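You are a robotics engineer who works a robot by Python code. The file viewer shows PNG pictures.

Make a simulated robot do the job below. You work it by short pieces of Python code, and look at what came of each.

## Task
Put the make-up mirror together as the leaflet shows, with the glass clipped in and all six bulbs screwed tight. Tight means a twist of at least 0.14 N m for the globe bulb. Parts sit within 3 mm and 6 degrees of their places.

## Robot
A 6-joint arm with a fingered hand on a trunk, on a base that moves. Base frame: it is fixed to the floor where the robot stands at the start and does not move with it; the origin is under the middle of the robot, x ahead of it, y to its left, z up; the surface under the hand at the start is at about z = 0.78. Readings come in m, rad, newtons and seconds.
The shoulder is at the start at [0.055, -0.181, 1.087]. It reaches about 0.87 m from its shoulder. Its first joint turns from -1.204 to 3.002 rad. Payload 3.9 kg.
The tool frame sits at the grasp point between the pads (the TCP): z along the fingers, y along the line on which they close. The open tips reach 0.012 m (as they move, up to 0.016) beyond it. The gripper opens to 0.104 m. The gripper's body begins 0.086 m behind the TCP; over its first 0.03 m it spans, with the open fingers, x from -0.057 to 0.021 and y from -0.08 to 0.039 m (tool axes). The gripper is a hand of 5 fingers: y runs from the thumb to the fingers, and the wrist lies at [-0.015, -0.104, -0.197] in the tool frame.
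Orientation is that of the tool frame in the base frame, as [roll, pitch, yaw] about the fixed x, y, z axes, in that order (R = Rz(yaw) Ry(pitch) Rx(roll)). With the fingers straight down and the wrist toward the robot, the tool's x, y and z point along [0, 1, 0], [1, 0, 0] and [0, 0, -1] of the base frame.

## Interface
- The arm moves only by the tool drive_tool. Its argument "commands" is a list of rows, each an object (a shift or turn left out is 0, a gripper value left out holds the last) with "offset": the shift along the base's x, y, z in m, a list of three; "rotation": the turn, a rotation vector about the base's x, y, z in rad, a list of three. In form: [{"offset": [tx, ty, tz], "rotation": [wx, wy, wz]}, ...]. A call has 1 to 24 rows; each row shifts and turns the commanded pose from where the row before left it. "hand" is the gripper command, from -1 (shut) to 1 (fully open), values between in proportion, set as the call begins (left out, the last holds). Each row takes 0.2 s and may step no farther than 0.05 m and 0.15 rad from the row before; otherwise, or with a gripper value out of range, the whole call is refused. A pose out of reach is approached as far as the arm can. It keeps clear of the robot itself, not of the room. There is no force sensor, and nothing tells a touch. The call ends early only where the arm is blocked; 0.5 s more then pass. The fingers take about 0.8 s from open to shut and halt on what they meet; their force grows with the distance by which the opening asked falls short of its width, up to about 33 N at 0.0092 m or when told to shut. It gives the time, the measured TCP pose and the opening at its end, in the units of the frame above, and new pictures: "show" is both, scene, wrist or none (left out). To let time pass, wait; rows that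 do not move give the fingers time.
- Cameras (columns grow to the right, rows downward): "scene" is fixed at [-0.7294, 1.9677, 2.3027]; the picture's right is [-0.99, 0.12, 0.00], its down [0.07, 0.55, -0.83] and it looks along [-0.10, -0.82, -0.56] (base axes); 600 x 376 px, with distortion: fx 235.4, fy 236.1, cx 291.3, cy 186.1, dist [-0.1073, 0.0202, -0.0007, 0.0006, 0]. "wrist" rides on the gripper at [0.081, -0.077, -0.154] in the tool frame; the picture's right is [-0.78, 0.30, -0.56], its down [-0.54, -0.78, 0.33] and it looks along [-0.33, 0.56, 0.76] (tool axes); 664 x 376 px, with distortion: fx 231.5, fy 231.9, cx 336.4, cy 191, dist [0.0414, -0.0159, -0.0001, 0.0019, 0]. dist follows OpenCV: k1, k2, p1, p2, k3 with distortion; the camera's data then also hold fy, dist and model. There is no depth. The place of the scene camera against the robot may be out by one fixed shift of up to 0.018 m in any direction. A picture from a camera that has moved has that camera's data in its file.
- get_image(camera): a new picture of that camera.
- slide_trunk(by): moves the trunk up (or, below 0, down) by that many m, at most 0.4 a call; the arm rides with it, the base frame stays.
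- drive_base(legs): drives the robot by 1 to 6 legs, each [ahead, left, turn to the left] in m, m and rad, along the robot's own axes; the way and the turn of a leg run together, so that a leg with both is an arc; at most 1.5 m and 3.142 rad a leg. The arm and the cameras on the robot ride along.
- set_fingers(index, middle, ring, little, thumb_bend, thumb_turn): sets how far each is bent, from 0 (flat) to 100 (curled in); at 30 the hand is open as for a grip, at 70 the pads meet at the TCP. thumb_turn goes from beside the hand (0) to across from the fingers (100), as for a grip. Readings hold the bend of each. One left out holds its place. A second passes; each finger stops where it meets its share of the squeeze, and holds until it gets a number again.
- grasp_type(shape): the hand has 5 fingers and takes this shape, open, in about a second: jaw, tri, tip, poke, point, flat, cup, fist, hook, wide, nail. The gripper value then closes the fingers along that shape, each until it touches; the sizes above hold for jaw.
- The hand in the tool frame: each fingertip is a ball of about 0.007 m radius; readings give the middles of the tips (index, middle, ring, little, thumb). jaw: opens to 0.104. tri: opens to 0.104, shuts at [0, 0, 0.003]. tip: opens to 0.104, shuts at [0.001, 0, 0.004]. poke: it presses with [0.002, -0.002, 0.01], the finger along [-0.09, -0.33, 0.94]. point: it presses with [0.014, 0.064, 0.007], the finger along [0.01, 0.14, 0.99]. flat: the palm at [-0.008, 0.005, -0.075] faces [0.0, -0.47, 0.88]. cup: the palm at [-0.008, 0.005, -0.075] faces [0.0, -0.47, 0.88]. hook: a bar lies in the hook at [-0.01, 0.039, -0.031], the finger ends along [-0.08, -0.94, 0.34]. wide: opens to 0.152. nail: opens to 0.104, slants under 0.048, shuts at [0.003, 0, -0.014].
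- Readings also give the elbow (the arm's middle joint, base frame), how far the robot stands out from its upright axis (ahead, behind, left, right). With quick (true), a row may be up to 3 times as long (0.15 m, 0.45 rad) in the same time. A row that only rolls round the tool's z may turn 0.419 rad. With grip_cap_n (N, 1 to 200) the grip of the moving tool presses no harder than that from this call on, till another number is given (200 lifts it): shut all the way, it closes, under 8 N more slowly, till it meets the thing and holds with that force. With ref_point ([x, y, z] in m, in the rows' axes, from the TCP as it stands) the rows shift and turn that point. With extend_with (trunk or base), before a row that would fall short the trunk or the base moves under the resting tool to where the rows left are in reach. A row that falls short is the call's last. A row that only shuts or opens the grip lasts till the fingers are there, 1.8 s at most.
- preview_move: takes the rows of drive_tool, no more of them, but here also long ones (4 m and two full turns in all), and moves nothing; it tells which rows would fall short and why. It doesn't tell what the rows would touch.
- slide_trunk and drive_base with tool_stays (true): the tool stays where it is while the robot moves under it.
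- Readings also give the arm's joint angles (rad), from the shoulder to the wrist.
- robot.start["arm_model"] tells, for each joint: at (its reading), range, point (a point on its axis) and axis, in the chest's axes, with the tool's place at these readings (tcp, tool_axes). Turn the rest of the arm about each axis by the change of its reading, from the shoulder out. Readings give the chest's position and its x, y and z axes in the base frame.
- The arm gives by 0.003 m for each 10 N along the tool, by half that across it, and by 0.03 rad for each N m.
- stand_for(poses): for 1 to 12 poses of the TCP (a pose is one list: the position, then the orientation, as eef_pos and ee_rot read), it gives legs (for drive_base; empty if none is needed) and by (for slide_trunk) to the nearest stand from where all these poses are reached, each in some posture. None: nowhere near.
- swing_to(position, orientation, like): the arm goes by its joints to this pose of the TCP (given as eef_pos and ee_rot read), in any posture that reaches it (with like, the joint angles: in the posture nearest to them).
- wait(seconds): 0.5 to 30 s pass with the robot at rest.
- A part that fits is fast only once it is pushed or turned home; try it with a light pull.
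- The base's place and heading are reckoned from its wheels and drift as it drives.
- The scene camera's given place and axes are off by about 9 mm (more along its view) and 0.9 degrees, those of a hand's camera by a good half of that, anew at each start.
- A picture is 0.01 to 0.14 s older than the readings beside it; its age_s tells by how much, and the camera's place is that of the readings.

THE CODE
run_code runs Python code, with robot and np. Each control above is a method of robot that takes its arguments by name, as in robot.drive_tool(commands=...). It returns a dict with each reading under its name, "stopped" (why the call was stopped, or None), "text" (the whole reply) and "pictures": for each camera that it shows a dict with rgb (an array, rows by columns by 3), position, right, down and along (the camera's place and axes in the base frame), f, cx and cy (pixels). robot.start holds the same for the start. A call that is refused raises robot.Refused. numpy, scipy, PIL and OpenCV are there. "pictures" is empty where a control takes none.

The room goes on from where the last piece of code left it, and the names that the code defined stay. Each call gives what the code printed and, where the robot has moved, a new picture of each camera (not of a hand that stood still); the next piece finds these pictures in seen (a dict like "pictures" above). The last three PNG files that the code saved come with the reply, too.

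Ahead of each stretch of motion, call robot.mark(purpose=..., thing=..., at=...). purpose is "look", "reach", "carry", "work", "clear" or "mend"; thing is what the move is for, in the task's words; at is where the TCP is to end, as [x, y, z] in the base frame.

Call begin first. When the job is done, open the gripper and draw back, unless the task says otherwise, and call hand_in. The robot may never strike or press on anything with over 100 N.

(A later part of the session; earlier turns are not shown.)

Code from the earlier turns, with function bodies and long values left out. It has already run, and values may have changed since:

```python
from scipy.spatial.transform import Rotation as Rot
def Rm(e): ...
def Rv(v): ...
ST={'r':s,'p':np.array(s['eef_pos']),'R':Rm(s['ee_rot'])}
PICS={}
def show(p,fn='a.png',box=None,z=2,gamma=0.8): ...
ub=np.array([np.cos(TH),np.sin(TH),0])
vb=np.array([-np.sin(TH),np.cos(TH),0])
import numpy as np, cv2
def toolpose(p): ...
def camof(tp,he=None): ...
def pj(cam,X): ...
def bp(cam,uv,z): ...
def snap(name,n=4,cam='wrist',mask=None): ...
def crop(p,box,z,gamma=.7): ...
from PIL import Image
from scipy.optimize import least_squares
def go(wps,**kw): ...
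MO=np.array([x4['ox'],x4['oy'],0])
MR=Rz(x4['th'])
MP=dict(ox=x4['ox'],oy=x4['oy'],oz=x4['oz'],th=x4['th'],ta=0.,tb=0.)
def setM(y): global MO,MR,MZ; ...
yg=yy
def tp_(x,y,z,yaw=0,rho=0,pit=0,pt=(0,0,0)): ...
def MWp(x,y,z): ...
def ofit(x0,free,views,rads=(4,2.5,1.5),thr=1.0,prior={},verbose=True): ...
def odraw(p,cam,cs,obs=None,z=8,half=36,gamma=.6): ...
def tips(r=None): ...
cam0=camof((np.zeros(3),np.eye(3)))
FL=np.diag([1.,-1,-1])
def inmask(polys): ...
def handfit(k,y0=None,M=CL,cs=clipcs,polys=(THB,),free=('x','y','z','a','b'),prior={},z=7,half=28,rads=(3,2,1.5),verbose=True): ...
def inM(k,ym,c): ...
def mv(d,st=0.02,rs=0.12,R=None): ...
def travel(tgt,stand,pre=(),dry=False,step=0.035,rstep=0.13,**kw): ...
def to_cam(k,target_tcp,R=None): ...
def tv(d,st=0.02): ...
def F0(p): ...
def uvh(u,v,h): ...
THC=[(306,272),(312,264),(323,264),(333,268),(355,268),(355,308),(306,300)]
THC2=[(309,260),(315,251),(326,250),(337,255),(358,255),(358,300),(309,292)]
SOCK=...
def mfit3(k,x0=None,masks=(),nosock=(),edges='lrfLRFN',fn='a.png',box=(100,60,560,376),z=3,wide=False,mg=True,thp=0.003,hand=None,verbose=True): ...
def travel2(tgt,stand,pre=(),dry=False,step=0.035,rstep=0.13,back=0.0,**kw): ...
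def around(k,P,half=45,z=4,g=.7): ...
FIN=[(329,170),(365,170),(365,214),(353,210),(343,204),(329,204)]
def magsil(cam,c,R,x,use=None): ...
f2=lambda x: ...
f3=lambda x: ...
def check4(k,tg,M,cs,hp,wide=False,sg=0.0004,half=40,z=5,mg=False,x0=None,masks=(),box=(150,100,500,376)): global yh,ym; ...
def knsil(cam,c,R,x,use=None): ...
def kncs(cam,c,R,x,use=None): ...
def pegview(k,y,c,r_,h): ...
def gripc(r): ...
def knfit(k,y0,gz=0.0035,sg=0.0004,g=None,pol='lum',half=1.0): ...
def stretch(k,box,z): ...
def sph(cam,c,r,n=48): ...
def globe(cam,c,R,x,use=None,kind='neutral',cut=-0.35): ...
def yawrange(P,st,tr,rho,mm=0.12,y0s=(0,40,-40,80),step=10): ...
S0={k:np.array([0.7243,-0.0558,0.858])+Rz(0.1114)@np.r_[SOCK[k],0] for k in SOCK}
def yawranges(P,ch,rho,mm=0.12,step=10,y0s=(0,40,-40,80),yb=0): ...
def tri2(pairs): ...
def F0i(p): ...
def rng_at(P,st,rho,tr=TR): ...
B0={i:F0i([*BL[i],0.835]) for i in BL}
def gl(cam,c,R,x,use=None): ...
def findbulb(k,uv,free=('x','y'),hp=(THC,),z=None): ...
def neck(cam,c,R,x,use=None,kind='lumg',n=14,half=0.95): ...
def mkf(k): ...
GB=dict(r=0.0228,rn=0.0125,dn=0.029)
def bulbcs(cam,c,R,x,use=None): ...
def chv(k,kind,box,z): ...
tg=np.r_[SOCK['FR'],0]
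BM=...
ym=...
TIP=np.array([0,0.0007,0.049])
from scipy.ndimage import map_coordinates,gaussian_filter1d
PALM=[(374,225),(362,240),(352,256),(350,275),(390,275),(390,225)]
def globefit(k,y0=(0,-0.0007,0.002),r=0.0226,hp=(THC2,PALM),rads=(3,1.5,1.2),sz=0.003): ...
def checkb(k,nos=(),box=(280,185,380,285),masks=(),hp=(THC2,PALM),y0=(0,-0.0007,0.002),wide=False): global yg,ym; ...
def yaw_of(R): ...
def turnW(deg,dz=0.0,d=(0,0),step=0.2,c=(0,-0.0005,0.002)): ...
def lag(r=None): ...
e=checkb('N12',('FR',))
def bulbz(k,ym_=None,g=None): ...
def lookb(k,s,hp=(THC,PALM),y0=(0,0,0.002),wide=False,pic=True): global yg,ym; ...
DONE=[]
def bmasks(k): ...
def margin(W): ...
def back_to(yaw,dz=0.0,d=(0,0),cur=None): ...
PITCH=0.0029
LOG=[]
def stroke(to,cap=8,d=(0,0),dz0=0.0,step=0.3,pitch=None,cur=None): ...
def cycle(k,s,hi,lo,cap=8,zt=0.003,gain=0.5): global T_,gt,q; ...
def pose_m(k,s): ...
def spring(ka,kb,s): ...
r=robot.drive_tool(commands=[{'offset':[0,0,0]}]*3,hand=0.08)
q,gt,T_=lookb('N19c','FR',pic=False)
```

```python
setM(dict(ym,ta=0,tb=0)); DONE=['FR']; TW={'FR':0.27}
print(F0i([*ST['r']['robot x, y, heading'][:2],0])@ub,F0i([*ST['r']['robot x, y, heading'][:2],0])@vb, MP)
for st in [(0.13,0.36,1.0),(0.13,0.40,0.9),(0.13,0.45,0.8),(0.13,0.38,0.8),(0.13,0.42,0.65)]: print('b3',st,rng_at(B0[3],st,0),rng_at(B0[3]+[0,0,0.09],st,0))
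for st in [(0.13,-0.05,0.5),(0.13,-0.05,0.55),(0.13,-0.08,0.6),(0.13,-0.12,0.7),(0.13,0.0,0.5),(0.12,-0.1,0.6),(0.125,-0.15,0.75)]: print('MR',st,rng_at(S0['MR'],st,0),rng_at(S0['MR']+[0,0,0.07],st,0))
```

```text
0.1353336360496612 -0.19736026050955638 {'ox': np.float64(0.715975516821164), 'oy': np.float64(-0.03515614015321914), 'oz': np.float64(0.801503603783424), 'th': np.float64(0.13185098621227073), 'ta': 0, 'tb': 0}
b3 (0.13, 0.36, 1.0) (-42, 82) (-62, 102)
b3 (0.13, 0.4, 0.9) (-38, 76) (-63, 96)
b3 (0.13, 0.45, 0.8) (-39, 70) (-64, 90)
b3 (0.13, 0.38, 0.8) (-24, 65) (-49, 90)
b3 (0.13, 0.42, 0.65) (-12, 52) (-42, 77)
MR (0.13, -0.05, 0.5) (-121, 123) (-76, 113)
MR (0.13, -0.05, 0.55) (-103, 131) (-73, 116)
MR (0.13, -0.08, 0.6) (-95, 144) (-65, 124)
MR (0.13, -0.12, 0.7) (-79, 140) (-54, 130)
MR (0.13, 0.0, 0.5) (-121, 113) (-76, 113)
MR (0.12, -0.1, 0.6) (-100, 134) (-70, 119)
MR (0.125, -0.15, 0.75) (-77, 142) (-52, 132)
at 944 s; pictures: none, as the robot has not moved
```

```python
def to_rack(i,st,yaw,n,k,two=True):
    global r
    robot.mark(purpose='clear',thing=f'globe bulb {n-1}',at=[round(float(v),3) for v in ST['p']+[0,0,0.05]])
    c=F0(B0[i]); S=uvh(*st) if st else None; pre=[(ST['p']+[0,0,0.045],ST['R'],0.023)]; t=tp_(c[0]-0.003,c[1]-0.002,0.905,yaw,-0.3)
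    r=go(pre,quiet=True,hand=0.13,grip_cap_n=30)
    robot.mark(purpose='reach',thing=f'globe bulb {n}',at=[round(float(c[0]),3),round(float(c[1]),3),0.836])
    r=(travel2 if two else travel)(t,S)
    if r: p=snap(k,8); show(p,'a.png'); print('expect at',pj(camof(toolpose(p)),c[None]))
to_rack(3,(0.13,0.38,0.9),35,2,'O1',two=False)
```

```text
arm to [0.84  0.038 0.905] yaw 41.9 margin 0.47 hand path x [0.84 0.83 0.82 0.81 0.8  0.8  0.79 0.79 0.78] base u max 0.131
t 950.2 pos [0.7709, 0.5197, 0.9071] rot [-3.139, -0.001, 2.202] gap 0.0581 q [0.349, 0.559, 0.0, 1.349, 0.4, -1.094, 0.209] stopped None
[0.0643, 0.3846, 0.94] 
O1 9 tcp [0.7711 0.5207 0.9057] err mm [ 0.2469  1.0188 -1.3869] rot err [0.0023 0.0039 0.0004]
expect at [[308.0641 230.6499]]
at 950 s; pictures: scene, wrist, a.png
```

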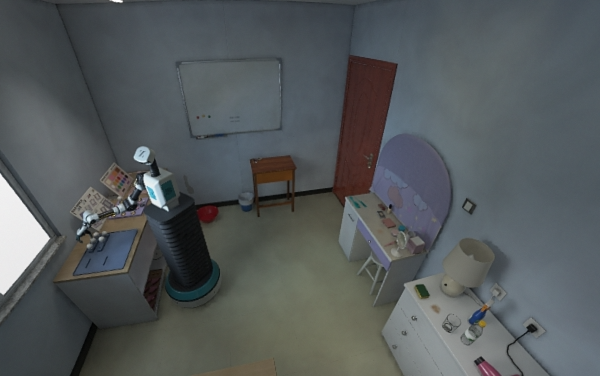

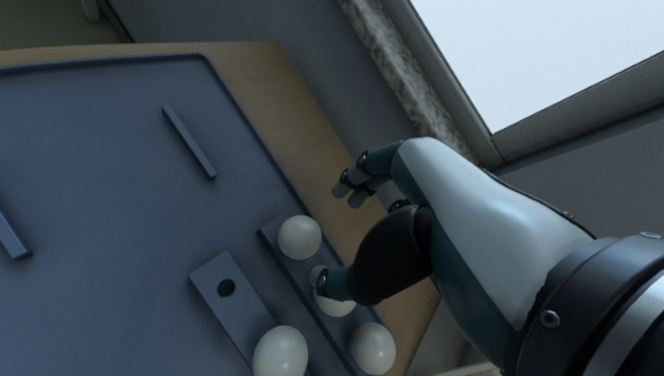

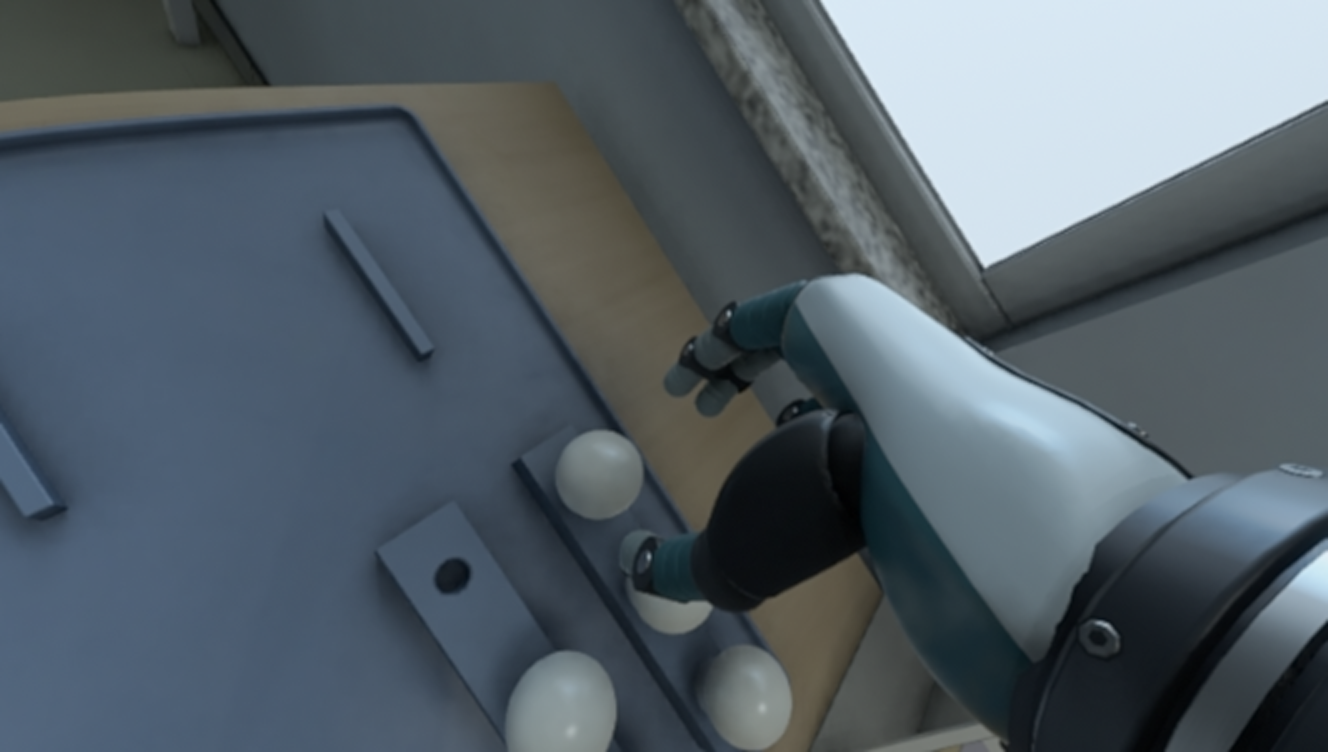

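```python
ZG=0.8335
def pick_bulb(k,uv,n,s,yaw=None):
    global r,TIP
    c=findbulb(k,uv); R=tp_(0,0,0,yaw_of(ST['R']) if yaw is None else yaw,-0.3)[1]; t=c-R@[0,-0.0008,0.003]; pt_=to_cam(k,t); print(c)
    W=[(pt_+[0,0,0.034],R,0.025),(pt_+[0,0,0.008],R,0.013),(pt_,R,0.008)]
    if margin(W)<0.05: print('NOT MOVED'); return False
    r=go(W,quiet=True); p=snap(k+'d',8); use=inmask((THC,))
    f=lambda x:(cam0,gl(cam0,np.array([x['x'],x['y'],x['z']]),FL,x,use))
    y=ofit(dict(GB,x=0,y=0,z=0.003),['x','y','z'],[(p,f)],rads=(5,3,2,1.5),prior={'z':(toolpose(p)[0][2]-ZG,0.001)}); im1=odraw(p,*f(y),ofit.obs[0],z=6,half=42)
    if abs(y['x'])>0.004 or abs(y['y'])>0.004 or abs(y['z']-0.003)>0.004: print('CHECK'); Image.fromarray(im1).save('a.png'); return False
    adj=np.array([y['x'],y['y']+0.001,0.7*(y['z']-0.0025)]); adj*=np.abs(adj)>0.0008
    r=go([tv(adj)]*4,hand=-1,grip_cap_n=7,quiet=True); tips(); pa=snap(k+'g',6)
    robot.mark(purpose='carry',thing=f'globe bulb {n}',at=[round(float(v),3) for v in MWp(*SOCK[s],0.06)])
    r=go([mv([0,0,0.008],0.004),mv([0,0,0.024],0.008),mv([0,0,0.05],0.014)],quiet=True); tips(); p=snap(k+'l',10)
    yy=handfit(k+'g',dict(x=0,y=-0.001,z=0.002,a=0.03,b=0.03),M=GB,cs=bulbcs,polys=(THC2,FIN),prior={'a':(0.03,0.03),'b':(0.03,0.03)},half=42,z=6,rads=(3,2,1.5)); g=globefit(k+'l'); print('lifted',(g*1000).round(1),globefit.q)
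    Image.fromarray(np.hstack([im1,handfit.im,crop(p,(293,189,377,273),6,.6)])).save('a.png'); return True
pick_bulb('O1',(300,237),2,'MR')
```

```text
n 48 med 0.192 x=-0.34(0.09) y=0.42(0.08)
[0.7746 0.5259 0.8335]
O1d 9 tcp [0.7737 0.5303 0.8383] err mm [-1.2471  4.9251  0.444 ] rot err [0.0064 0.002  0.0013]
n 32 med 0.2 x=-1.52(0.21) y=-2.13(0.20) z=2.59(0.50)
tips [[9.0, 24.2, 3.1], [-8.2, 24.8, 4.8], [-0.1, -28.3, 2.6]] z [0.8354 0.8337 0.8361]
O1g 7 tcp [0.775  0.5264 0.8384] err mm [-0.0094  2.9222  0.5512] rot err [ 0.0061  0.0028 -0.0009]
tips [[8.3, 25.1, 5.3], [-8.9, 25.0, 3.9], [-0.1, -28.4, 2.7]] z [0.8824 0.8838 0.8852]
O1l 11 tcp [0.7736 0.5262 0.8872] err mm [-1.3978  2.6942 -0.6868] rot err [0.0032 0.0018 0.002 ]
n 27 med 0.092 x=0.49(0.23) y=-1.96(0.34) z=2.19(0.55) a=41.19(12.34) b=-21.19(7.67)
lifted [ 1.  -2.6  1.3] (32, 0.09)
at 955 s; pictures: scene, wrist, a.png
```

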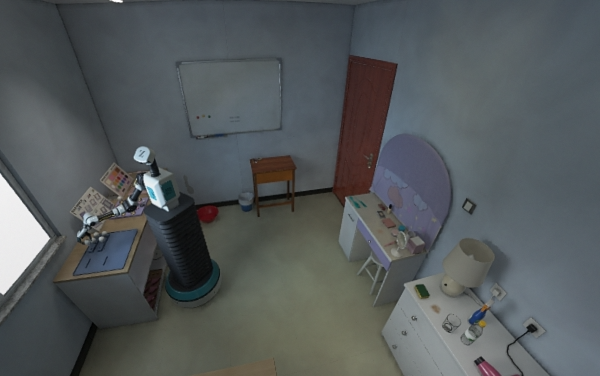

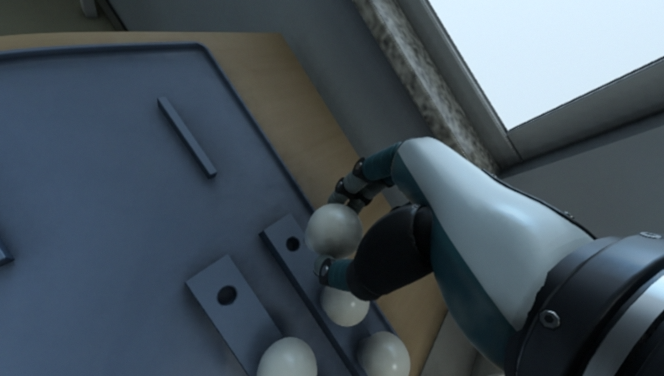

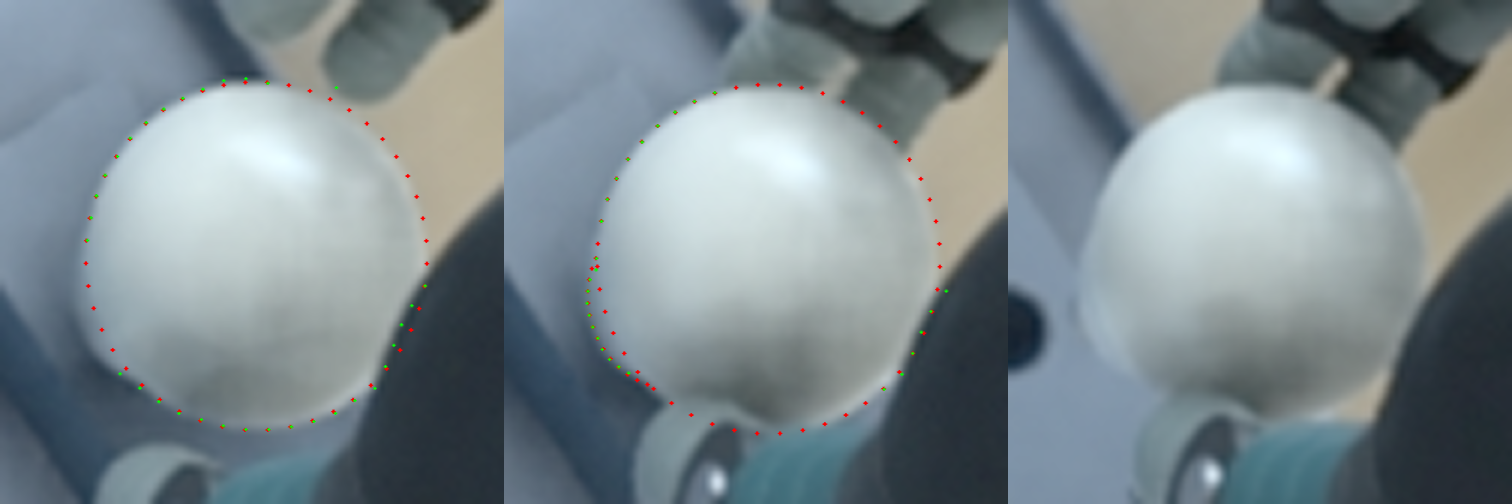

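```python
def neckfit(k,g,half=0.8,ab0=(0.02,0.02),pri=0.05):
    p=PICS[k]; A=p['rgb'].astype(float); use=inmask((THC2,)); v=np.array(ab0)*1000; g=np.array(g)
    def pts(w): 
        X,N,_,_=neck(cam0,g,Rv([w[0]/1000,w[1]/1000,0])@FL,GB,n=24,half=half)[0]; uv=pj(cam0,X); n=pj(cam0,X+1e-4*N)-uv; return X,uv,n/np.linalg.norm(n,axis=1,keepdims=True)
    for rad in (2.0,1.2):
        X,uv,n=pts(v); s=np.arange(-rad-1.5,rad+1.51,0.25); S=uv[:,None]+s[None,:,None]*n[:,None]; I=np.stack([map_coordinates(A[...,c],[S[...,1],S[...,0]],order=3) for c in range(3)],-1)
        G=np.linalg.norm(gaussian_filter1d(I,2,axis=1,order=1),axis=2)[:,6:-6]; s=s[6:-6]; j=G.argmax(1); ok=(j>0)&(j<len(s)-1)&(G.max(1)>0.25)&use(uv,X); j=np.clip(j,1,len(s)-2); i=np.arange(24)
        a,b,c=G[i,j-1],G[i,j],G[i,j+1]; e=uv+n*(s[j]+0.125*(a-c)/(a-2*b+c-1e-9))[:,None]
        v=least_squares(lambda w:np.r_[((pts(w)[1]-e)*n).sum(1)[ok],0.3*(w-np.array(ab0)*1000)/(pri*1000)],v,loss='cauchy',f_scale=0.3).x
    box=(296,212,336,262); a=PICS[k]['rgb'][box[1]:box[3],box[0]:box[2]]; lo,hi=np.percentile(a[:,:22],[2,98]); a=cv2.resize(np.clip((a-lo)/(hi-lo)*255,0,255).astype(np.uint8),None,fx=8,fy=8,interpolation=cv2.INTER_CUBIC)
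    for q_ in pts(v)[1][::2]: cv2.circle(a,tuple(((q_-box[:2]+.5)*8).astype(int)),1,(255,0,0),-1)
    neckfit.im=a; return v/1000,int(ok.sum())
ims=[]
for k,hp in (('N2',(THC,PALM)),('N3',(THC2,PALM)),('N4',(THC2,PALM)),('N6',(THC2,PALM)),('O1d',(THC,PALM)),('O1g',(THC2,PALM)),('O1l',(THC2,PALM)),('N13',(THC,PALM))):
    g=globefit(k,hp=hp,sz=0.0003); ab,n=neckfit(k,g); ims.append(neckfit.im); print(k,(g*1000).round(1),(ab*1000).round(0),n)
Image.fromarray(np.vstack([np.hstack(ims[:4]),np.hstack(ims[4:])])).save('a.png')
```

```text
N2 [0.5 0.5 1.3] [17. -3.] 24
N3 [-0.3 -0.5  2. ] [-2. 25.] 24
N4 [-0.3 -1.   2. ] [  4. -11.] 20
N6 [-0.5 -1.1  2. ] [ 5. 47.] 20
O1d [-1.3 -2.6  2. ] [ 33. -37.] 18
O1g [ 0.6 -2.5  2. ] [ 10. -27.] 23
O1l [ 0.7 -2.1  2. ] [18. -3.] 24
N13 [0.9 0.3 2. ] [15. 30.] 19
at 955 s; pictures: a.png
```

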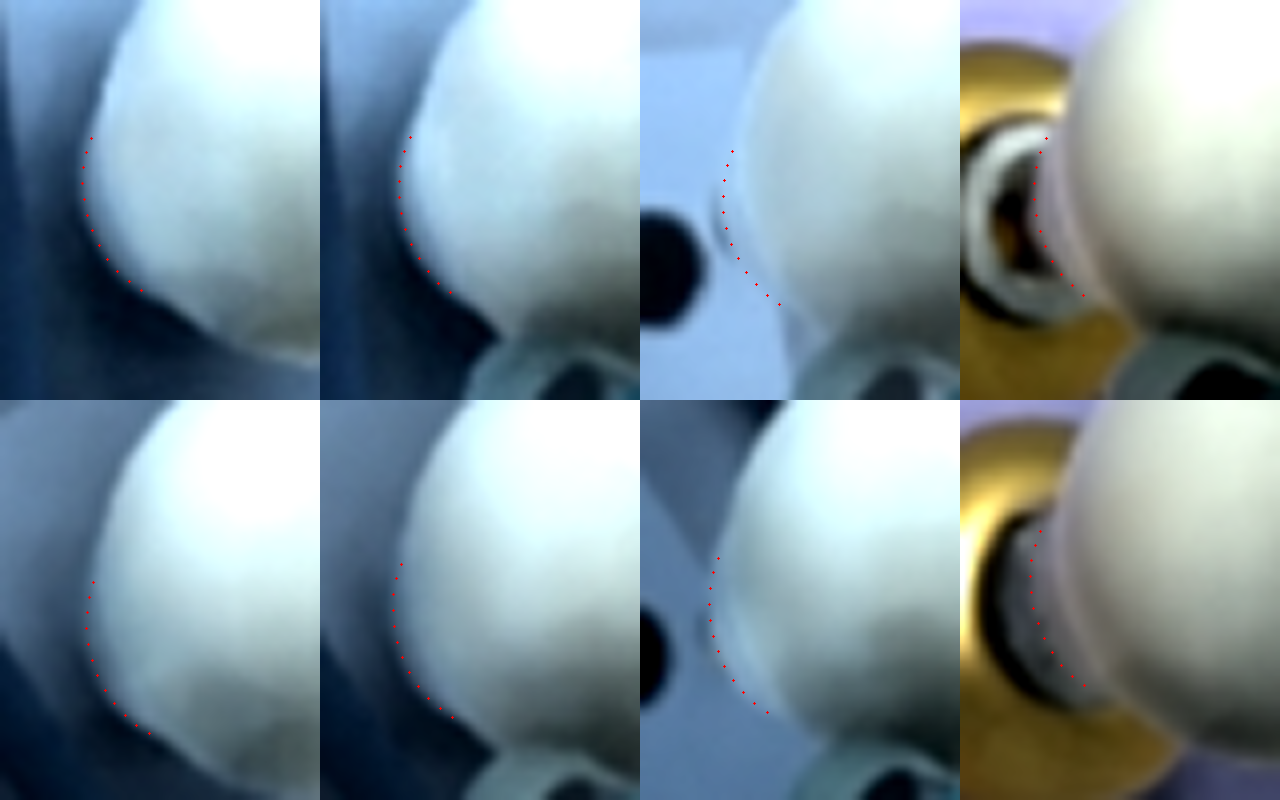

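```python
def to_socket(s,st,yaw,k,z=0.925,off=(-0.004,0.004),two=True,ymid=None):
    global r,tg,ym
    tg=np.r_[SOCK[s],0]; P=MWp(tg[0]+off[0],tg[1]+off[1],0); y0=yaw_of(ST['R']); R1=tp_(0,0,0,y0+12,-0.3)[1]
    r=(travel2 if two else travel)(tp_(P[0],P[1],z,yaw,-0.3),uvh(*st),pre=[(ST['p']+[0,0,z-ST['p'][2]],R1,0.02,0.1)],step=0.03,rstep=0.14)
    if r:
        tips(); p=snap(k,10); ym=mfit3(k,masks=[BM]+bmasks(k),wide=True,mg=False,nosock=tuple(DONE),box=(0,0,664,376),z=2); print((globefit(k,sz=0.0005)*1000).round(1),(inM(k,ym,TIP)[0]-tg)*1000)
TIP=np.array([0.0005,-0.002,0.049])
print(rng_at(S0['MR'],(0.13,-0.06,0.55),0),rng_at(S0['MR']+[0,0,0.07],(0.13,-0.06,0.55),0))
to_socket('MR',(0.13,-0.06,0.55),112,'O2')
```

```text
(-103, 131) (-68, 116)
arm to [0.662 0.501 0.925] yaw -226.8 margin 0.25 hand path x [0.66 0.68 0.69 0.7  0.7  0.7  0.72 0.72 0.73 0.73] base u max 0.133
t 962.3 pos [0.7235, -0.1418, 0.9265] rot [-3.138, 0.003, -2.757] gap 0.0361 q [0.471, 0.681, 0.0, 1.283, 1.269, -1.759, -1.431] stopped None
[0.1238, -0.0347, 0.57] 
tips [[9.1, 24.0, 5.2], [-8.9, 25.0, 3.9], [-0.1, -28.4, 2.7]] z [0.9212 0.9225 0.9239]
O2 11 tcp [ 0.7226 -0.1442  0.9261] err mm [-0.8673 -2.4242 -0.4372] rot err [-0.0013  0.0049 -0.0038]
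n 210 med 0.293 ox=713.01(0.07) oy=-30.08(0.15) oz=801.29(0.28) th=140.99(0.58) ta=3.17(1.19) tb=3.94(2.07)
[ 0.9 -2.5  2. ] [-6.8501 -1.7832 76.1868]
at 962 s; pictures: scene, wrist, a.png
```

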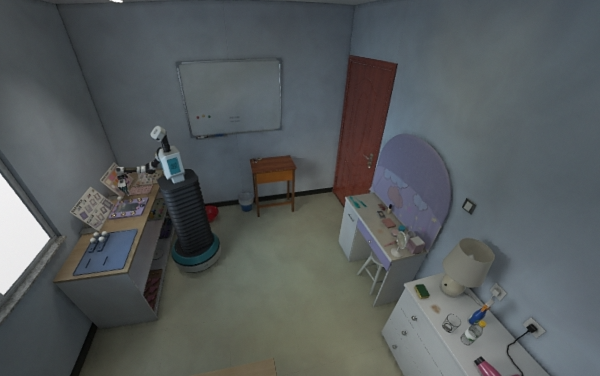

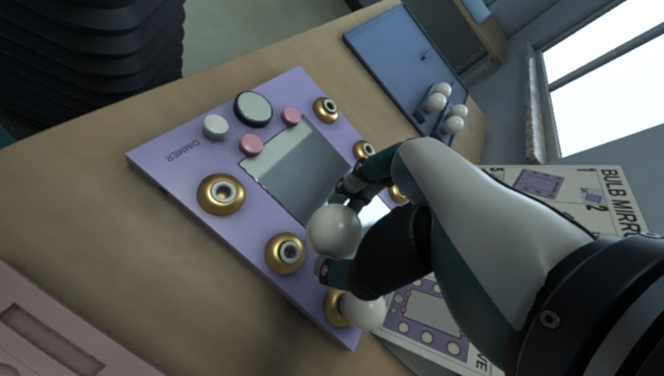

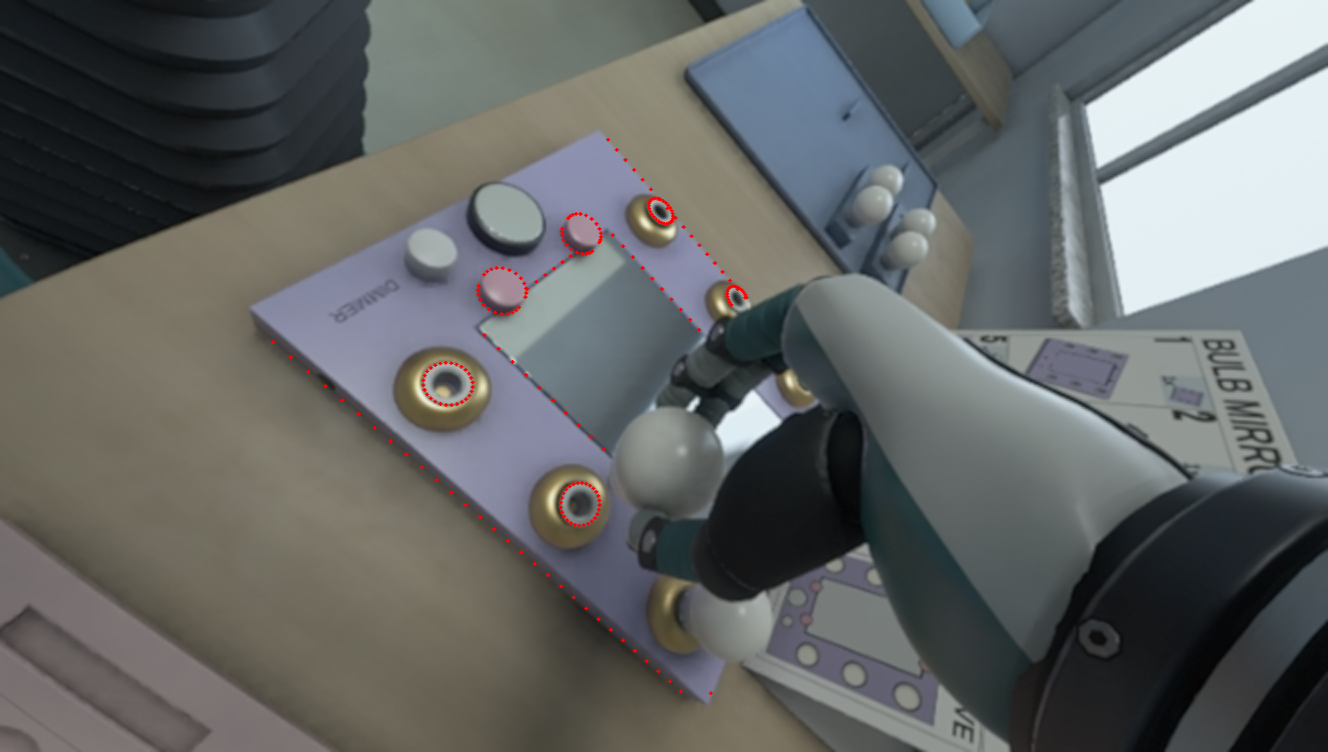

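```python
def above(k0,k,s,yaw):
    global r,e
    setM(dict(ym,ta=0,tb=0)); cur=inM(k0,ym,TIP)[0]; d=tg+[0,0,0.0225]-cur; R=tp_(0,0,0,yaw,-0.3)[1]; pe=ST['p']+MR@d+ST['R']@TIP-R@TIP
    W=[(pe+[0,0,0.014],R,0.02,0.1),(pe,R,0.007)]; m=margin(W); print('margin',m.round(2))
    if m<0.05: print('NOT MOVED'); return
    r=go(W,quiet=True); lag(); p=snap(k,10); checkb2(k,s)
def checkb2(k,s):
    global ym,yg,e
    ym=mfit3(k,masks=[BM]+bmasks(k),mg=False,nosock=tuple(DONE)+(s,),fn=None); yg=globefit(k,sz=0.0005); ab,n=neckfit(k,yg); e=inM(k,ym,TIP)[0]-tg
    print('in hand',(yg*1000).round(1),'neck ab',(ab*1000).round(0),n,'globe',((inM(k,ym,yg)[0]-tg)*1000).round(1),'tip',(e*1000).round(1),'tcp',((inM(k,ym,[0,0,0])[0]-tg)*1000).round(1))
    Image.fromarray(np.hstack([crop(PICS[k],(280,190,360,270),7,.6),cv2.resize(neckfit.im,(448,560)),crop(PICS['N6'],(280,190,360,270),7,.6)])).save('a.png')
TIP=np.array([0.0008,-0.0022,0.049]); above('O2','O3','MR',124)
```

```text
margin 0.17
yaw 124.0 lag mm [ 2.  -0.2 -0.5] mrad [ 1. -3.  2.] gap 0.036 q [ 0.66  0.54  0.    0.87  1.03 -1.81 -1.85]
O3 11 tcp [ 0.7301 -0.1414  0.8705] err mm [ 0.2462 -2.6962 -2.2859] rot err [-0.0003  0.0001 -0.0002]
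n 172 med 0.218 ox=713.05(0.07) oy=-30.95(0.07) oz=801.88(0.13) th=138.56(0.60) ta=-1.45(1.11) tb=-1.94(1.14)
in hand [ 0.9 -2.5  2.1] neck ab [12.  1.] 20 globe [ 2.   0.  66.4] tip [ 2.   0.2 19.5] tcp [ 1.7  2.6 68.4]
at 964 s; pictures: scene, wrist, a.png
```

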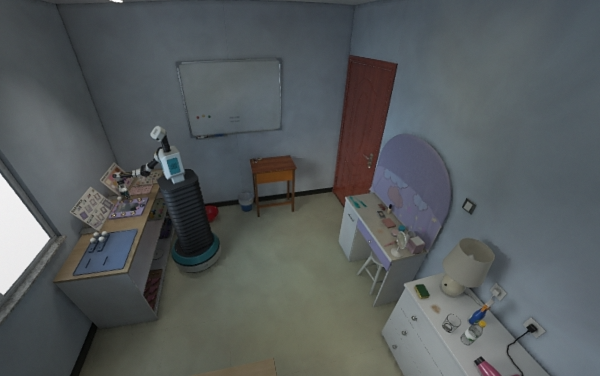

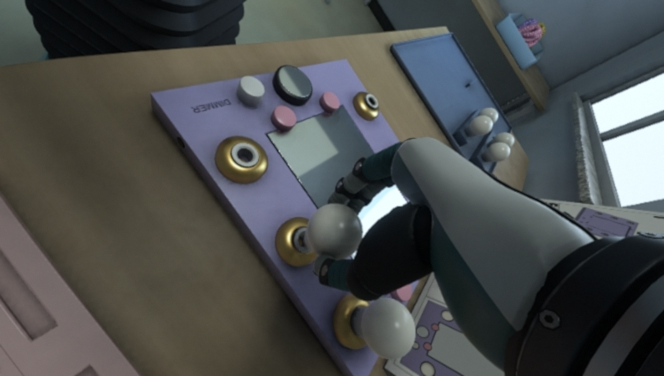

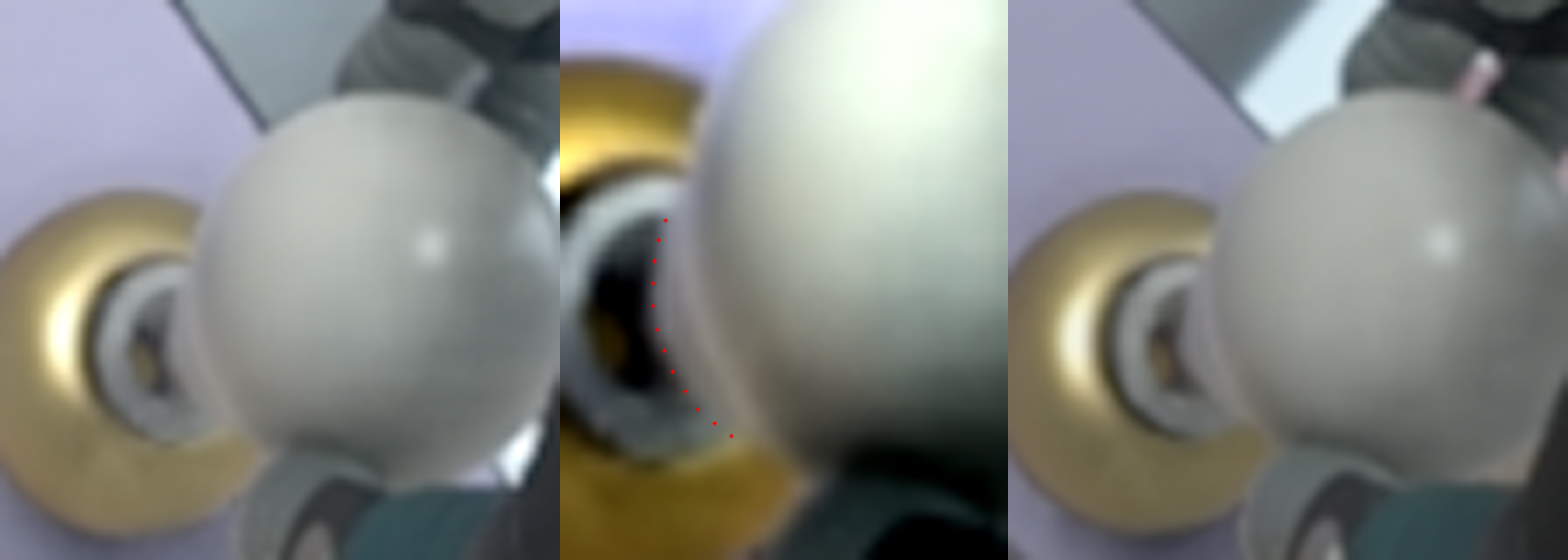

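```python
def insert(k,s,ex,gz):
    global r,q,gt,T_
    dz=0.0595-gz-0.0012
    r=go([mv([-ex[0],-ex[1],-0.0005],0.003),mv([-ex[0],-ex[1],dz],0.0025)],quiet=True); lag(); tips(); q,gt,T_=lookb(k,s,hp=(THC2,PALM),y0=yg,pic=False); ab,n=neckfit(k,gt); print('neck ab',(ab*1000).round(0),n,'globe by grip',((inM(k,ym,globefit(k,yg,sz=0.0005))[0]-tg)*1000).round(1))
    Image.fromarray(np.hstack([crop(PICS[k],(280,190,370,270),7,.6),crop(PICS['N7'],(280,190,370,270),7,.6)])).save('a.png')
insert('O4','MR',(0.0025,0.0004),0.0664)
```

```text
yaw 124.0 lag mm [ 2.6 -0.2 -0.5] mrad [ 1. -2. -1.] gap 0.0377 q [ 0.64  0.54  0.    0.88  1.03 -1.8  -1.86]
tips [[8.5, 22.8, 4.1], [-9.3, 23.3, 2.5], [1.0, -29.0, 2.8]] z [0.86   0.8616 0.8616]
O4 9 tcp [ 0.7286 -0.1415  0.8634] err mm [ 1.2538 -2.0208 -1.3556] rot err [-0.0024 -0.0022 -0.0025]
n 172 med 0.211 ox=714.60(0.08) oy=-30.38(0.07) oz=801.64(0.12) th=137.33(0.61) ta=-1.64(1.07) tb=-2.27(1.06)
O4 globe height 58.85 miss [-0.17  0.06] in hand [ 0.1 -2.5  2.7] (35, 0.15) tcp [-1.2  2.4 61.5]
neck ab [25.  2.] 24 globe by grip [ 0.2  1.2 57.1]
at 965 s; pictures: scene, wrist, a.png
```

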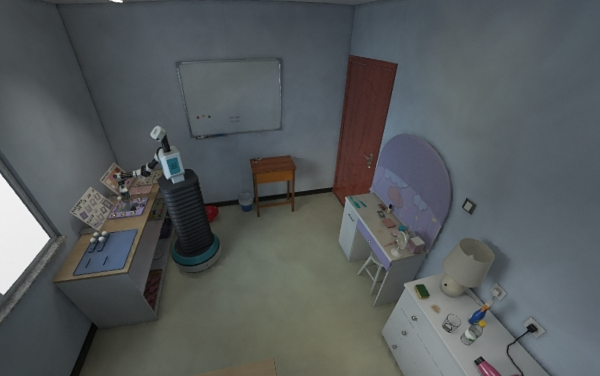

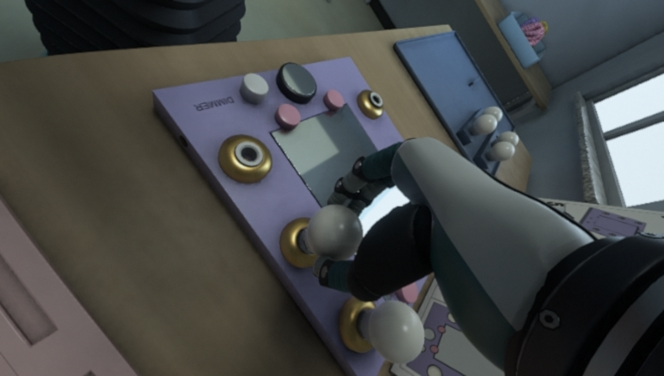

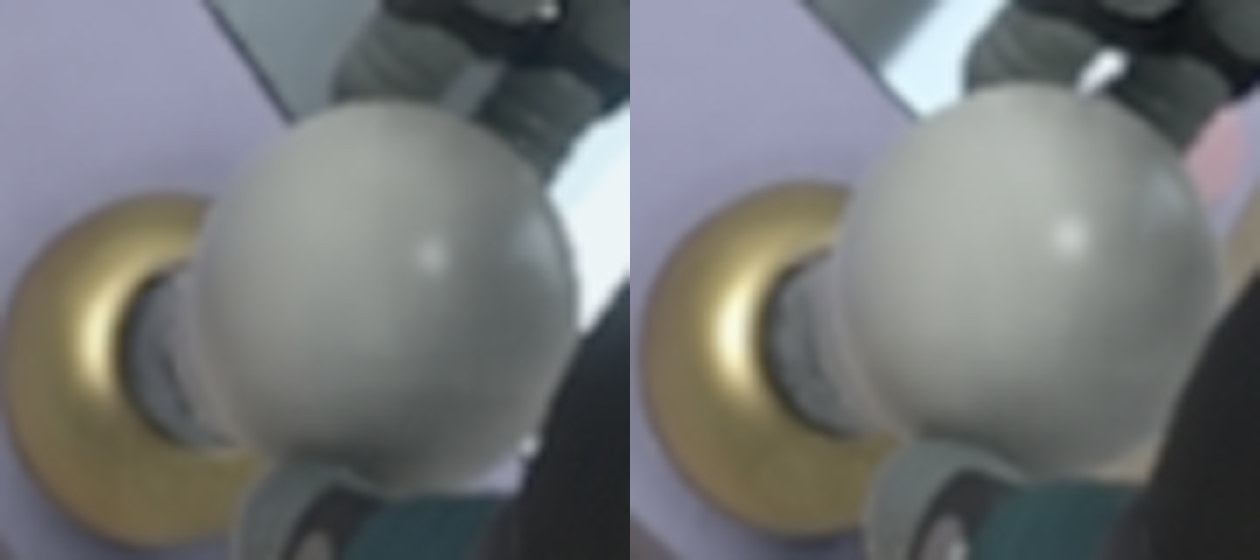

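```python
def first_stroke(k,s,n,lo):
    global r
    robot.mark(purpose='work',thing=f'globe bulb {n} (screw it in)',at=[round(float(v),3) for v in ST['p']-[0,0,0.009]])
    c=(gt[0],gt[1],0.002); p0,R0=ST['p'].copy(),ST['R'].copy(); deg=lo-yaw_of(R0)
    W1=turnW(-40,-0.0012,step=0.16,c=c); ST['p'],ST['R']=W1[-1][:2]; W2=turnW(deg+40,PITCH*(deg+40)/360,step=0.28,c=c); ST['p'],ST['R']=p0,R0
    m=margin(W1+W2); print('margin',m.round(2))
    if m<0.05: print('NOT MOVED'); return
    r=go(W1+W2,quiet=True); lag(); tips(); snap(k+'a',6); ga=globefit(k+'a',gt,sz=0.0002)
    r=go([mv([0,0,0.005],0.0025)],hand=-1,grip_cap_n=3,quiet=True); lag(); tips(); snap(k+'b',6); gb=globefit(k+'b',gt,sz=0.0002)
    print('globe px',pj(cam0,np.array([ga,gb])).round(2).tolist())
    Image.fromarray(np.hstack([crop(PICS[k+x],(280,185,380,285),7,.6) for x in 'ab'])).save('a.png')
first_stroke('O5','MR',2,-97)
```

```text
margin 0.14
yaw -97.0 lag mm [1.4 1.7 0.6] mrad [ 1. -1. -4.] gap 0.0365 q [ 0.57  0.17  0.    0.96 -0.4  -1.88  2.09]
tips [[8.5, 22.8, 4.1], [-9.3, 23.3, 2.5], [1.0, -29.0, 2.8]] z [0.8584 0.8599 0.86  ]
O5a 7 tcp [ 0.7321 -0.1443  0.8623] err mm [ 3.7905 -0.0851  0.2608] rot err [ 0.0019 -0.006  -0.0052]
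yaw -97.0 lag mm [ 2.6  0.9 -1.2] mrad [-2.  2. -2.] gap 0.0364 q [ 0.57  0.17  0.    0.97 -0.41 -1.89  2.08]
tips [[8.5, 22.8, 4.1], [-9.0, 23.6, 4.5], [0.1, -29.5, 3.4]] z [0.8616 0.8613 0.8625]
O5b 7 tcp [ 0.7339 -0.1449  0.8641] err mm [ 5.5853 -0.7068 -2.9044] rot err [-0.0014 -0.0035 -0.0039]
globe px [[334.7, 232.35], [333.31, 234.0]]
at 970 s; pictures: scene, wrist, a.png
```

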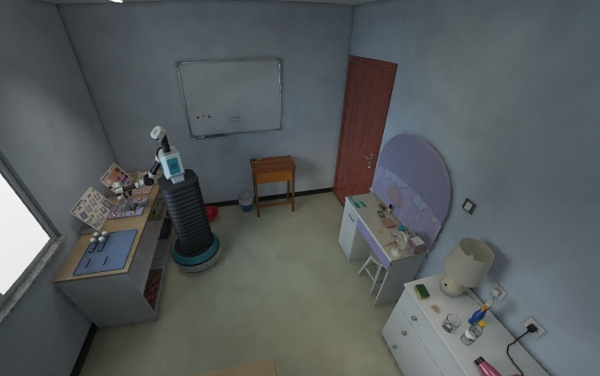

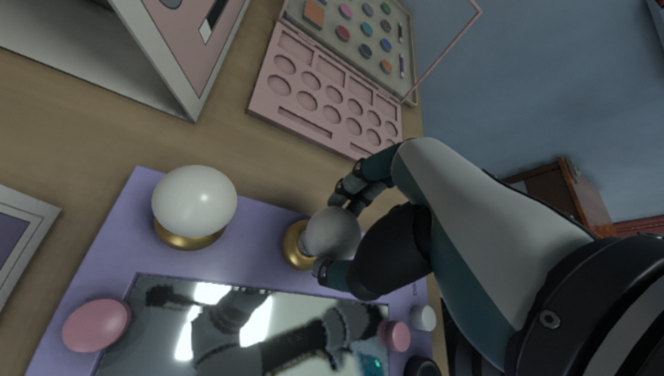

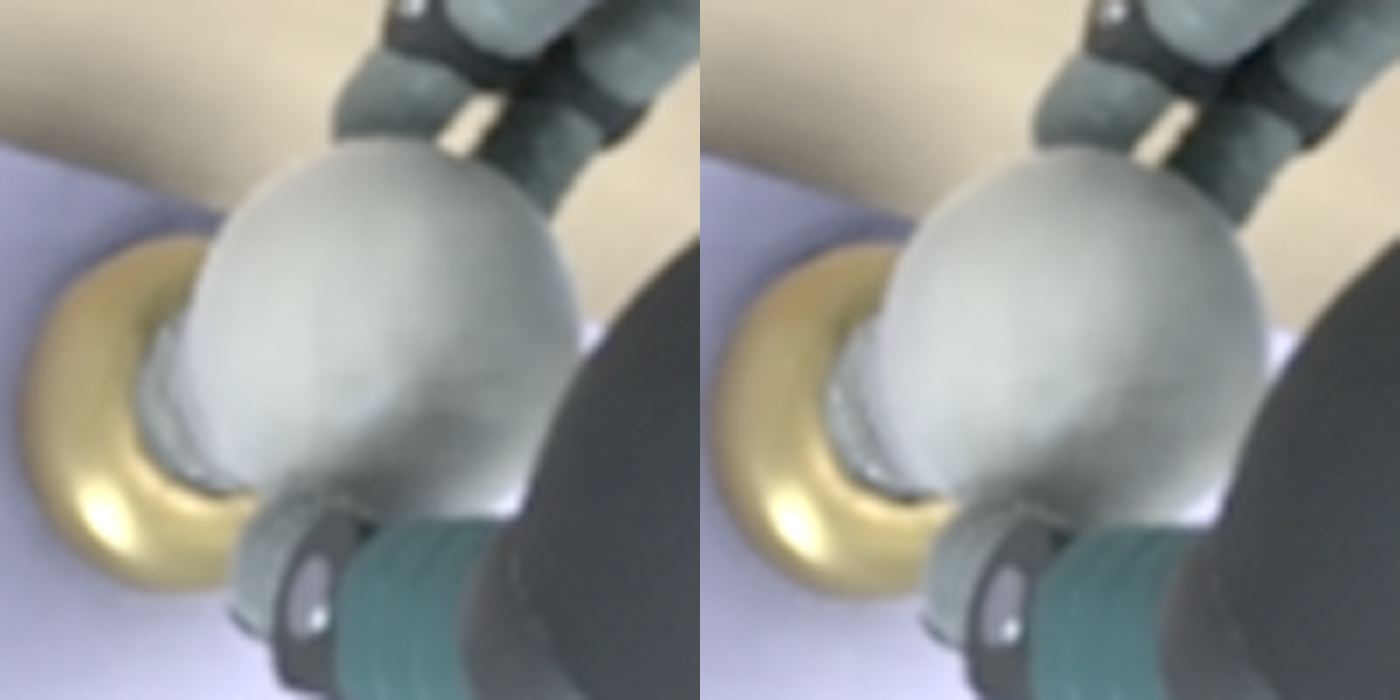

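```python
def first_back(k,s,hi,k0):
    """swing back open to the centred start pose; k0 is the picture taken at the start of the first stroke"""
    global r,q,gt,T_
    p_start=PICS[k0]['cmd']; R=tp_(0,0,0,hi,-0.3)[1]; p_end=p_start-MR@T_+np.array([0,0,0.0603])-R@[0,-0.0008,0]; c=(gt[0],gt[1],0.002)
    deg=hi-yaw_of(ST['R']); W=turnW(deg,0,step=0.38,c=c); d=MR.T@(p_end-W[-1][0]); n=len(W); W=[(w[0]+MR@d*min(1,(i+1)/4),)+w[1:] for i,w in enumerate(W)]
    m=margin(W); print('shift',(d*1000).round(1),'margin',m.round(2))
    if m<0.05: print('NOT MOVED'); return False
    r=go([(ST['p'],ST['R'])]+W,hand=0.08,grip_cap_n=8,quiet=True); q,gt,T_=lookb(k,s); setM(dict(ym,ta=0,tb=0)); LOG.append((k,q[2])); return True
_snap0=snap
def snap(name,n=4,cam='wrist',mask=None):
    p=_snap0(name,n,cam,mask); p['cmd']=ST['p'].copy(); return p
PICS['O4']['cmd']=np.array([0.7286,-0.1415,0.8634])-np.array([1.2538,-2.0208,-1.3556])/1000
ok=first_back('O6','MR',127,'O4')
if ok and abs(q[2]-0.0575)<0.002: ok=cycle('O7','MR',127,-97) and cycle('O8','MR',127,-97)
```

```text
shift [ 0.9 -1.6 -3.5] margin 0.13
O6 9 tcp [ 0.7279 -0.1431  0.8636] err mm [-0.4925 -2.0024  0.0901] rot err [-0.0034  0.0025 -0.0064]
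n 176 med 0.225 ox=713.68(0.08) oy=-31.50(0.08) oz=802.10(0.14) th=138.41(0.65) ta=-0.64(1.20) tb=-1.84(1.12)
O6 globe height 57.27 miss [-0.2   0.06] in hand [ 0.  -2.2  4.2] (53, 0.14) tcp [-1.2  2.  61.5]
yaw -97.0 lag mm [-1.6  1.1  0.1] mrad [-1. -1. -1.] gap 0.0368 q [ 0.57  0.16  0.    0.96 -0.41 -1.88  2.09]
tips [[8.5, 25.7, 3.9], [-8.9, 23.6, 3.8], [0.5, -26.2, 3.2]] z [0.8573 0.8574 0.8582]
O7e 5 tcp [ 0.7315 -0.1432  0.8617] err mm [ 2.1142 -0.3044  0.5621] rot err [ 0.0006 -0.0079 -0.0036]
   in hand at end [ 0.5 -0.7  4.7] [1.3 0.  3.6] 26.3
margin 0.15
O7 9 tcp [ 0.7283 -0.143   0.8601] err mm [-0.7954 -1.0489 -1.0825] rot err [0.0003 0.0007 0.0031]
n 175 med 0.222 ox=712.71(0.08) oy=-30.70(0.07) oz=801.98(0.13) th=139.04(0.64) ta=-2.58(1.19) tb=-0.97(1.06)
O7 globe height 55.72 miss [-0.23  0.06] in hand [ 0.6 -0.7  2.1] (51, 0.17) tcp [-0.1  1.  57.8]
yaw -97.0 lag mm [0.5 0.8 1.9] mrad [-2. -1. -2.] gap 0.0378 q [ 0.57  0.17  0.    0.95 -0.41 -1.87  2.09]
tips [[9.0, 23.6, 4.0], [-9.1, 25.0, 3.7], [0.3, -28.0, 2.3]] z [0.8576 0.8579 0.8595]
O8e 5 tcp [ 0.7332 -0.1438  0.861 ] err mm [ 3.731  -0.4436  1.1458] rot err [-0.0026 -0.0052 -0.0046]
   in hand at end [-1.1 -0.7  6.6] [-1.  -1.1  3.3] 27.0
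margin 0.15
O8 9 tcp [ 0.7274 -0.1439  0.8608] err mm [-1.7905 -1.3984  0.9407] rot err [-0.0038 -0.001  -0.0019]
n 178 med 0.219 ox=713.17(0.07) oy=-31.26(0.07) oz=803.26(0.12) th=139.57(0.62) ta=-1.78(1.08) tb=-1.89(0.97)
O8 globe height 53.69 miss [-0.35  0.1 ] in hand [-0.6 -1.2  3.6] (48, 0.1) tcp [-1.4  0.9 57.3]
at 991 s; pictures: scene, wrist, a.png
```

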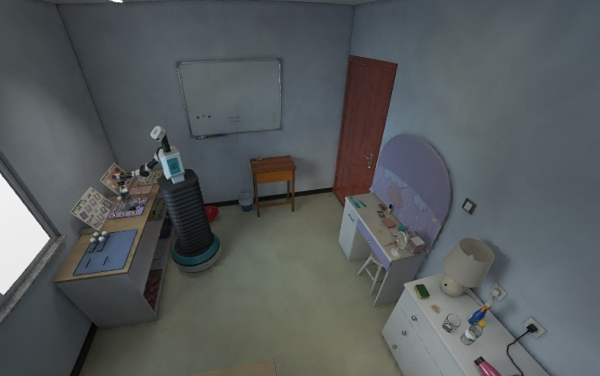

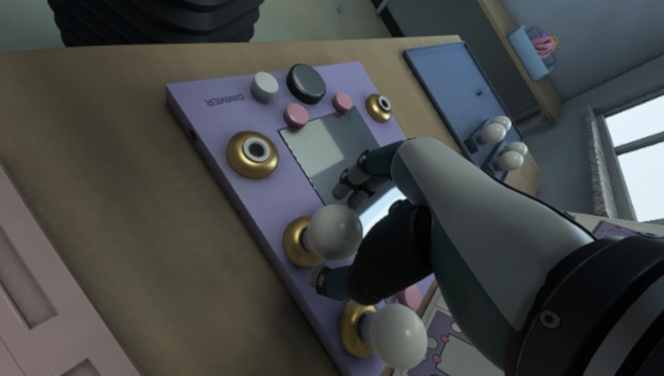

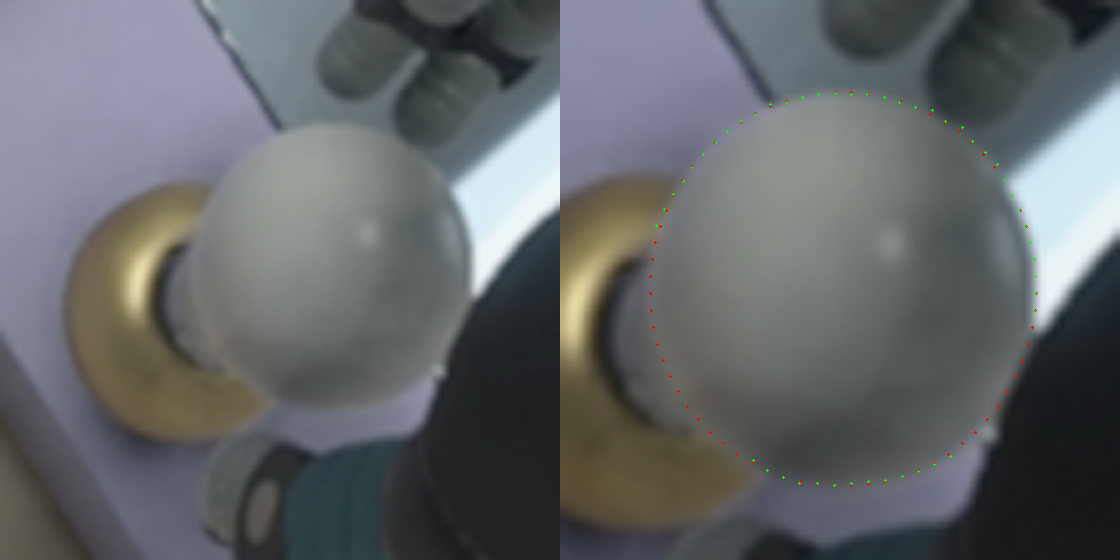

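```python
def rotreg(ka,kb):
    """small camera motion between two pictures from the still scene (depth from the bench plane)"""
    A=cv2.GaussianBlur(PICS[ka]['rgb'].astype(np.float32).mean(2),(0,0),0.8); B=cv2.GaussianBlur(PICS[kb]['rgb'].astype(np.float32).mean(2),(0,0),0.8); B*=np.median(A)/np.median(B)
    cam=camof(toolpose(PICS[ka])); m=np.full(A.shape,255,np.uint8); cv2.fillPoly(m,[np.array([(295,190),(340,140),(410,125),(470,150),(664,215),(664,376),(490,376),(420,320),(300,315)])],0)
    u8=lambda a:np.clip(a*255/np.percentile(A,99),0,255).astype(np.uint8); P0=cv2.goodFeaturesToTrack(u8(A),300,0.004,6,mask=m)
    P1,st,_=cv2.calcOpticalFlowPyrLK(u8(A),u8(B),P0,None,winSize=(15,15),maxLevel=1); P0,P1=P0[st[:,0]==1,0].astype(float),P1[st[:,0]==1,0].astype(float)
    X=bp(cam,P0,0.80); L=((X-cam[0])@cam[1][2]); ok=(L>0.05)&(X[:,0]>0.45)&(X[:,0]<0.98)&(np.abs(X[:,1])<0.7); Xm=(X-MO)@MR; ok&=~((np.abs(Xm[:,0])<0.12)&(np.abs(Xm[:,1])<0.075)); X,P1=X[ok],P1[ok]; T=toolpose(PICS[ka])
    res=lambda v:np.r_[(pj(camof((T[0]+v[:3]/1000,Rv(v[3:]/1000)@T[1])),X)-P1).ravel(),v[:3]*0.1]
    s_=least_squares(res,np.zeros(6),loss='cauchy',f_scale=0.15); print('flow: n',len(X),'shift',s_.x[:3].round(1),'turn mrad',s_.x[3:].round(1),'-> twist N m %.2f'%(-s_.x[5]/30),'res',np.median(np.abs(s_.fun)).round(2)); return -s_.x[5]/30
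def last_stroke(k,s,deg,cap=14):
    global r
    y0=yaw_of(ST['R']); r=stroke(y0-deg,cap,d=-0.5*T_[:2],dz0=0.5*np.clip(q[2]+0.003-T_[2],-0.004,0.004),step=0.25,pitch=PITCH*max(0,deg-60)/deg); lag(); tips(); snap(k+'b',10)
    r=robot.drive_tool(commands=[{'offset':[0,0,0]}]*3,hand=0.1); ST['r']=r; snap(k+'c',10); t1=spring(k+'b',k+'c',s); t2=rotreg(k+'b',k+'c')
    Image.fromarray(np.hstack([crop(PICS[k+x],(280,165,390,295),5,.6) for x in 'bc'])).save('a.png'); return t1,t2
rotreg('N19b','N19c')
ok=cycle('O9','MR',127,-97)
if ok: tw=last_stroke('O10','MR',180)
```

```text
flow: n 124 shift [ 0.5 -0.  -0. ] turn mrad [ 0.7  0.8 -7.9] -> twist N m 0.26 res 0.06
yaw -97.0 lag mm [0.8 1.1 2.3] mrad [-3.  9. -1.] gap 0.0366 q [ 0.59  0.17  0.    0.92 -0.41 -1.86  2.09]
tips [[8.5, 23.6, 3.5], [-9.0, 23.0, 3.5], [-1.3, -28.7, 3.3]] z [0.8564 0.8565 0.8568]
O9e 5 tcp [ 0.7349 -0.1446  0.8595] err mm [ 4.6202 -0.8643  1.7359] rot err [-0.004   0.0061 -0.0026]
   in hand at end [-1.9 -0.7  6.4] [ 0.2 -2.   3.4] 26.8
margin 0.17
O9 9 tcp [ 0.7293 -0.1445  0.8574] err mm [-0.7433 -1.6361 -0.3527] rot err [-0.0042  0.0018 -0.0043]
n 172 med 0.205 ox=713.86(0.08) oy=-30.63(0.07) oz=802.24(0.12) th=139.70(0.63) ta=0.24(1.09) tb=-0.57(1.02)
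O9 globe height 52.11 miss [-0.47  0.13] in hand [-0.3  0.4  3. ] (48, 0.18) tcp [-0.6 -0.3 55.2]
yaw -53.0 lag mm [0.  2.1 1.6] mrad [ 2. -1. -8.] gap 0.035 q [ 0.29  0.19  0.    1.35 -0.46 -1.56  1.44]
tips [[9.5, 23.5, 4.3], [-9.4, 24.3, 4.2], [-0.5, -26.5, 3.2]] z [0.8539 0.8539 0.8553]
O10b 11 tcp [ 0.7328 -0.1422  0.857 ] err mm [1.9697 1.1882 0.2556] rot err [ 0.0038 -0.0028 -0.0075]
O10c 11 tcp [ 0.7348 -0.1416  0.8564] err mm [ 3.8832  1.8054 -0.3604] rot err [ 0.002  -0.0032 -0.0071]
camera: shift mm [ 0.7 -1.  -0.7] turn mrad [-0.8  3.9  2.1] -> twist N m -0.07 | readings [-2.4  3.2  5. ]
flow: n 156 shift [ 0.9 -0.9 -0.7] turn mrad [-2.1  3.   2.1] -> twist N m -0.07 res 0.07
at 1007 s; pictures: scene, wrist, a.png
```

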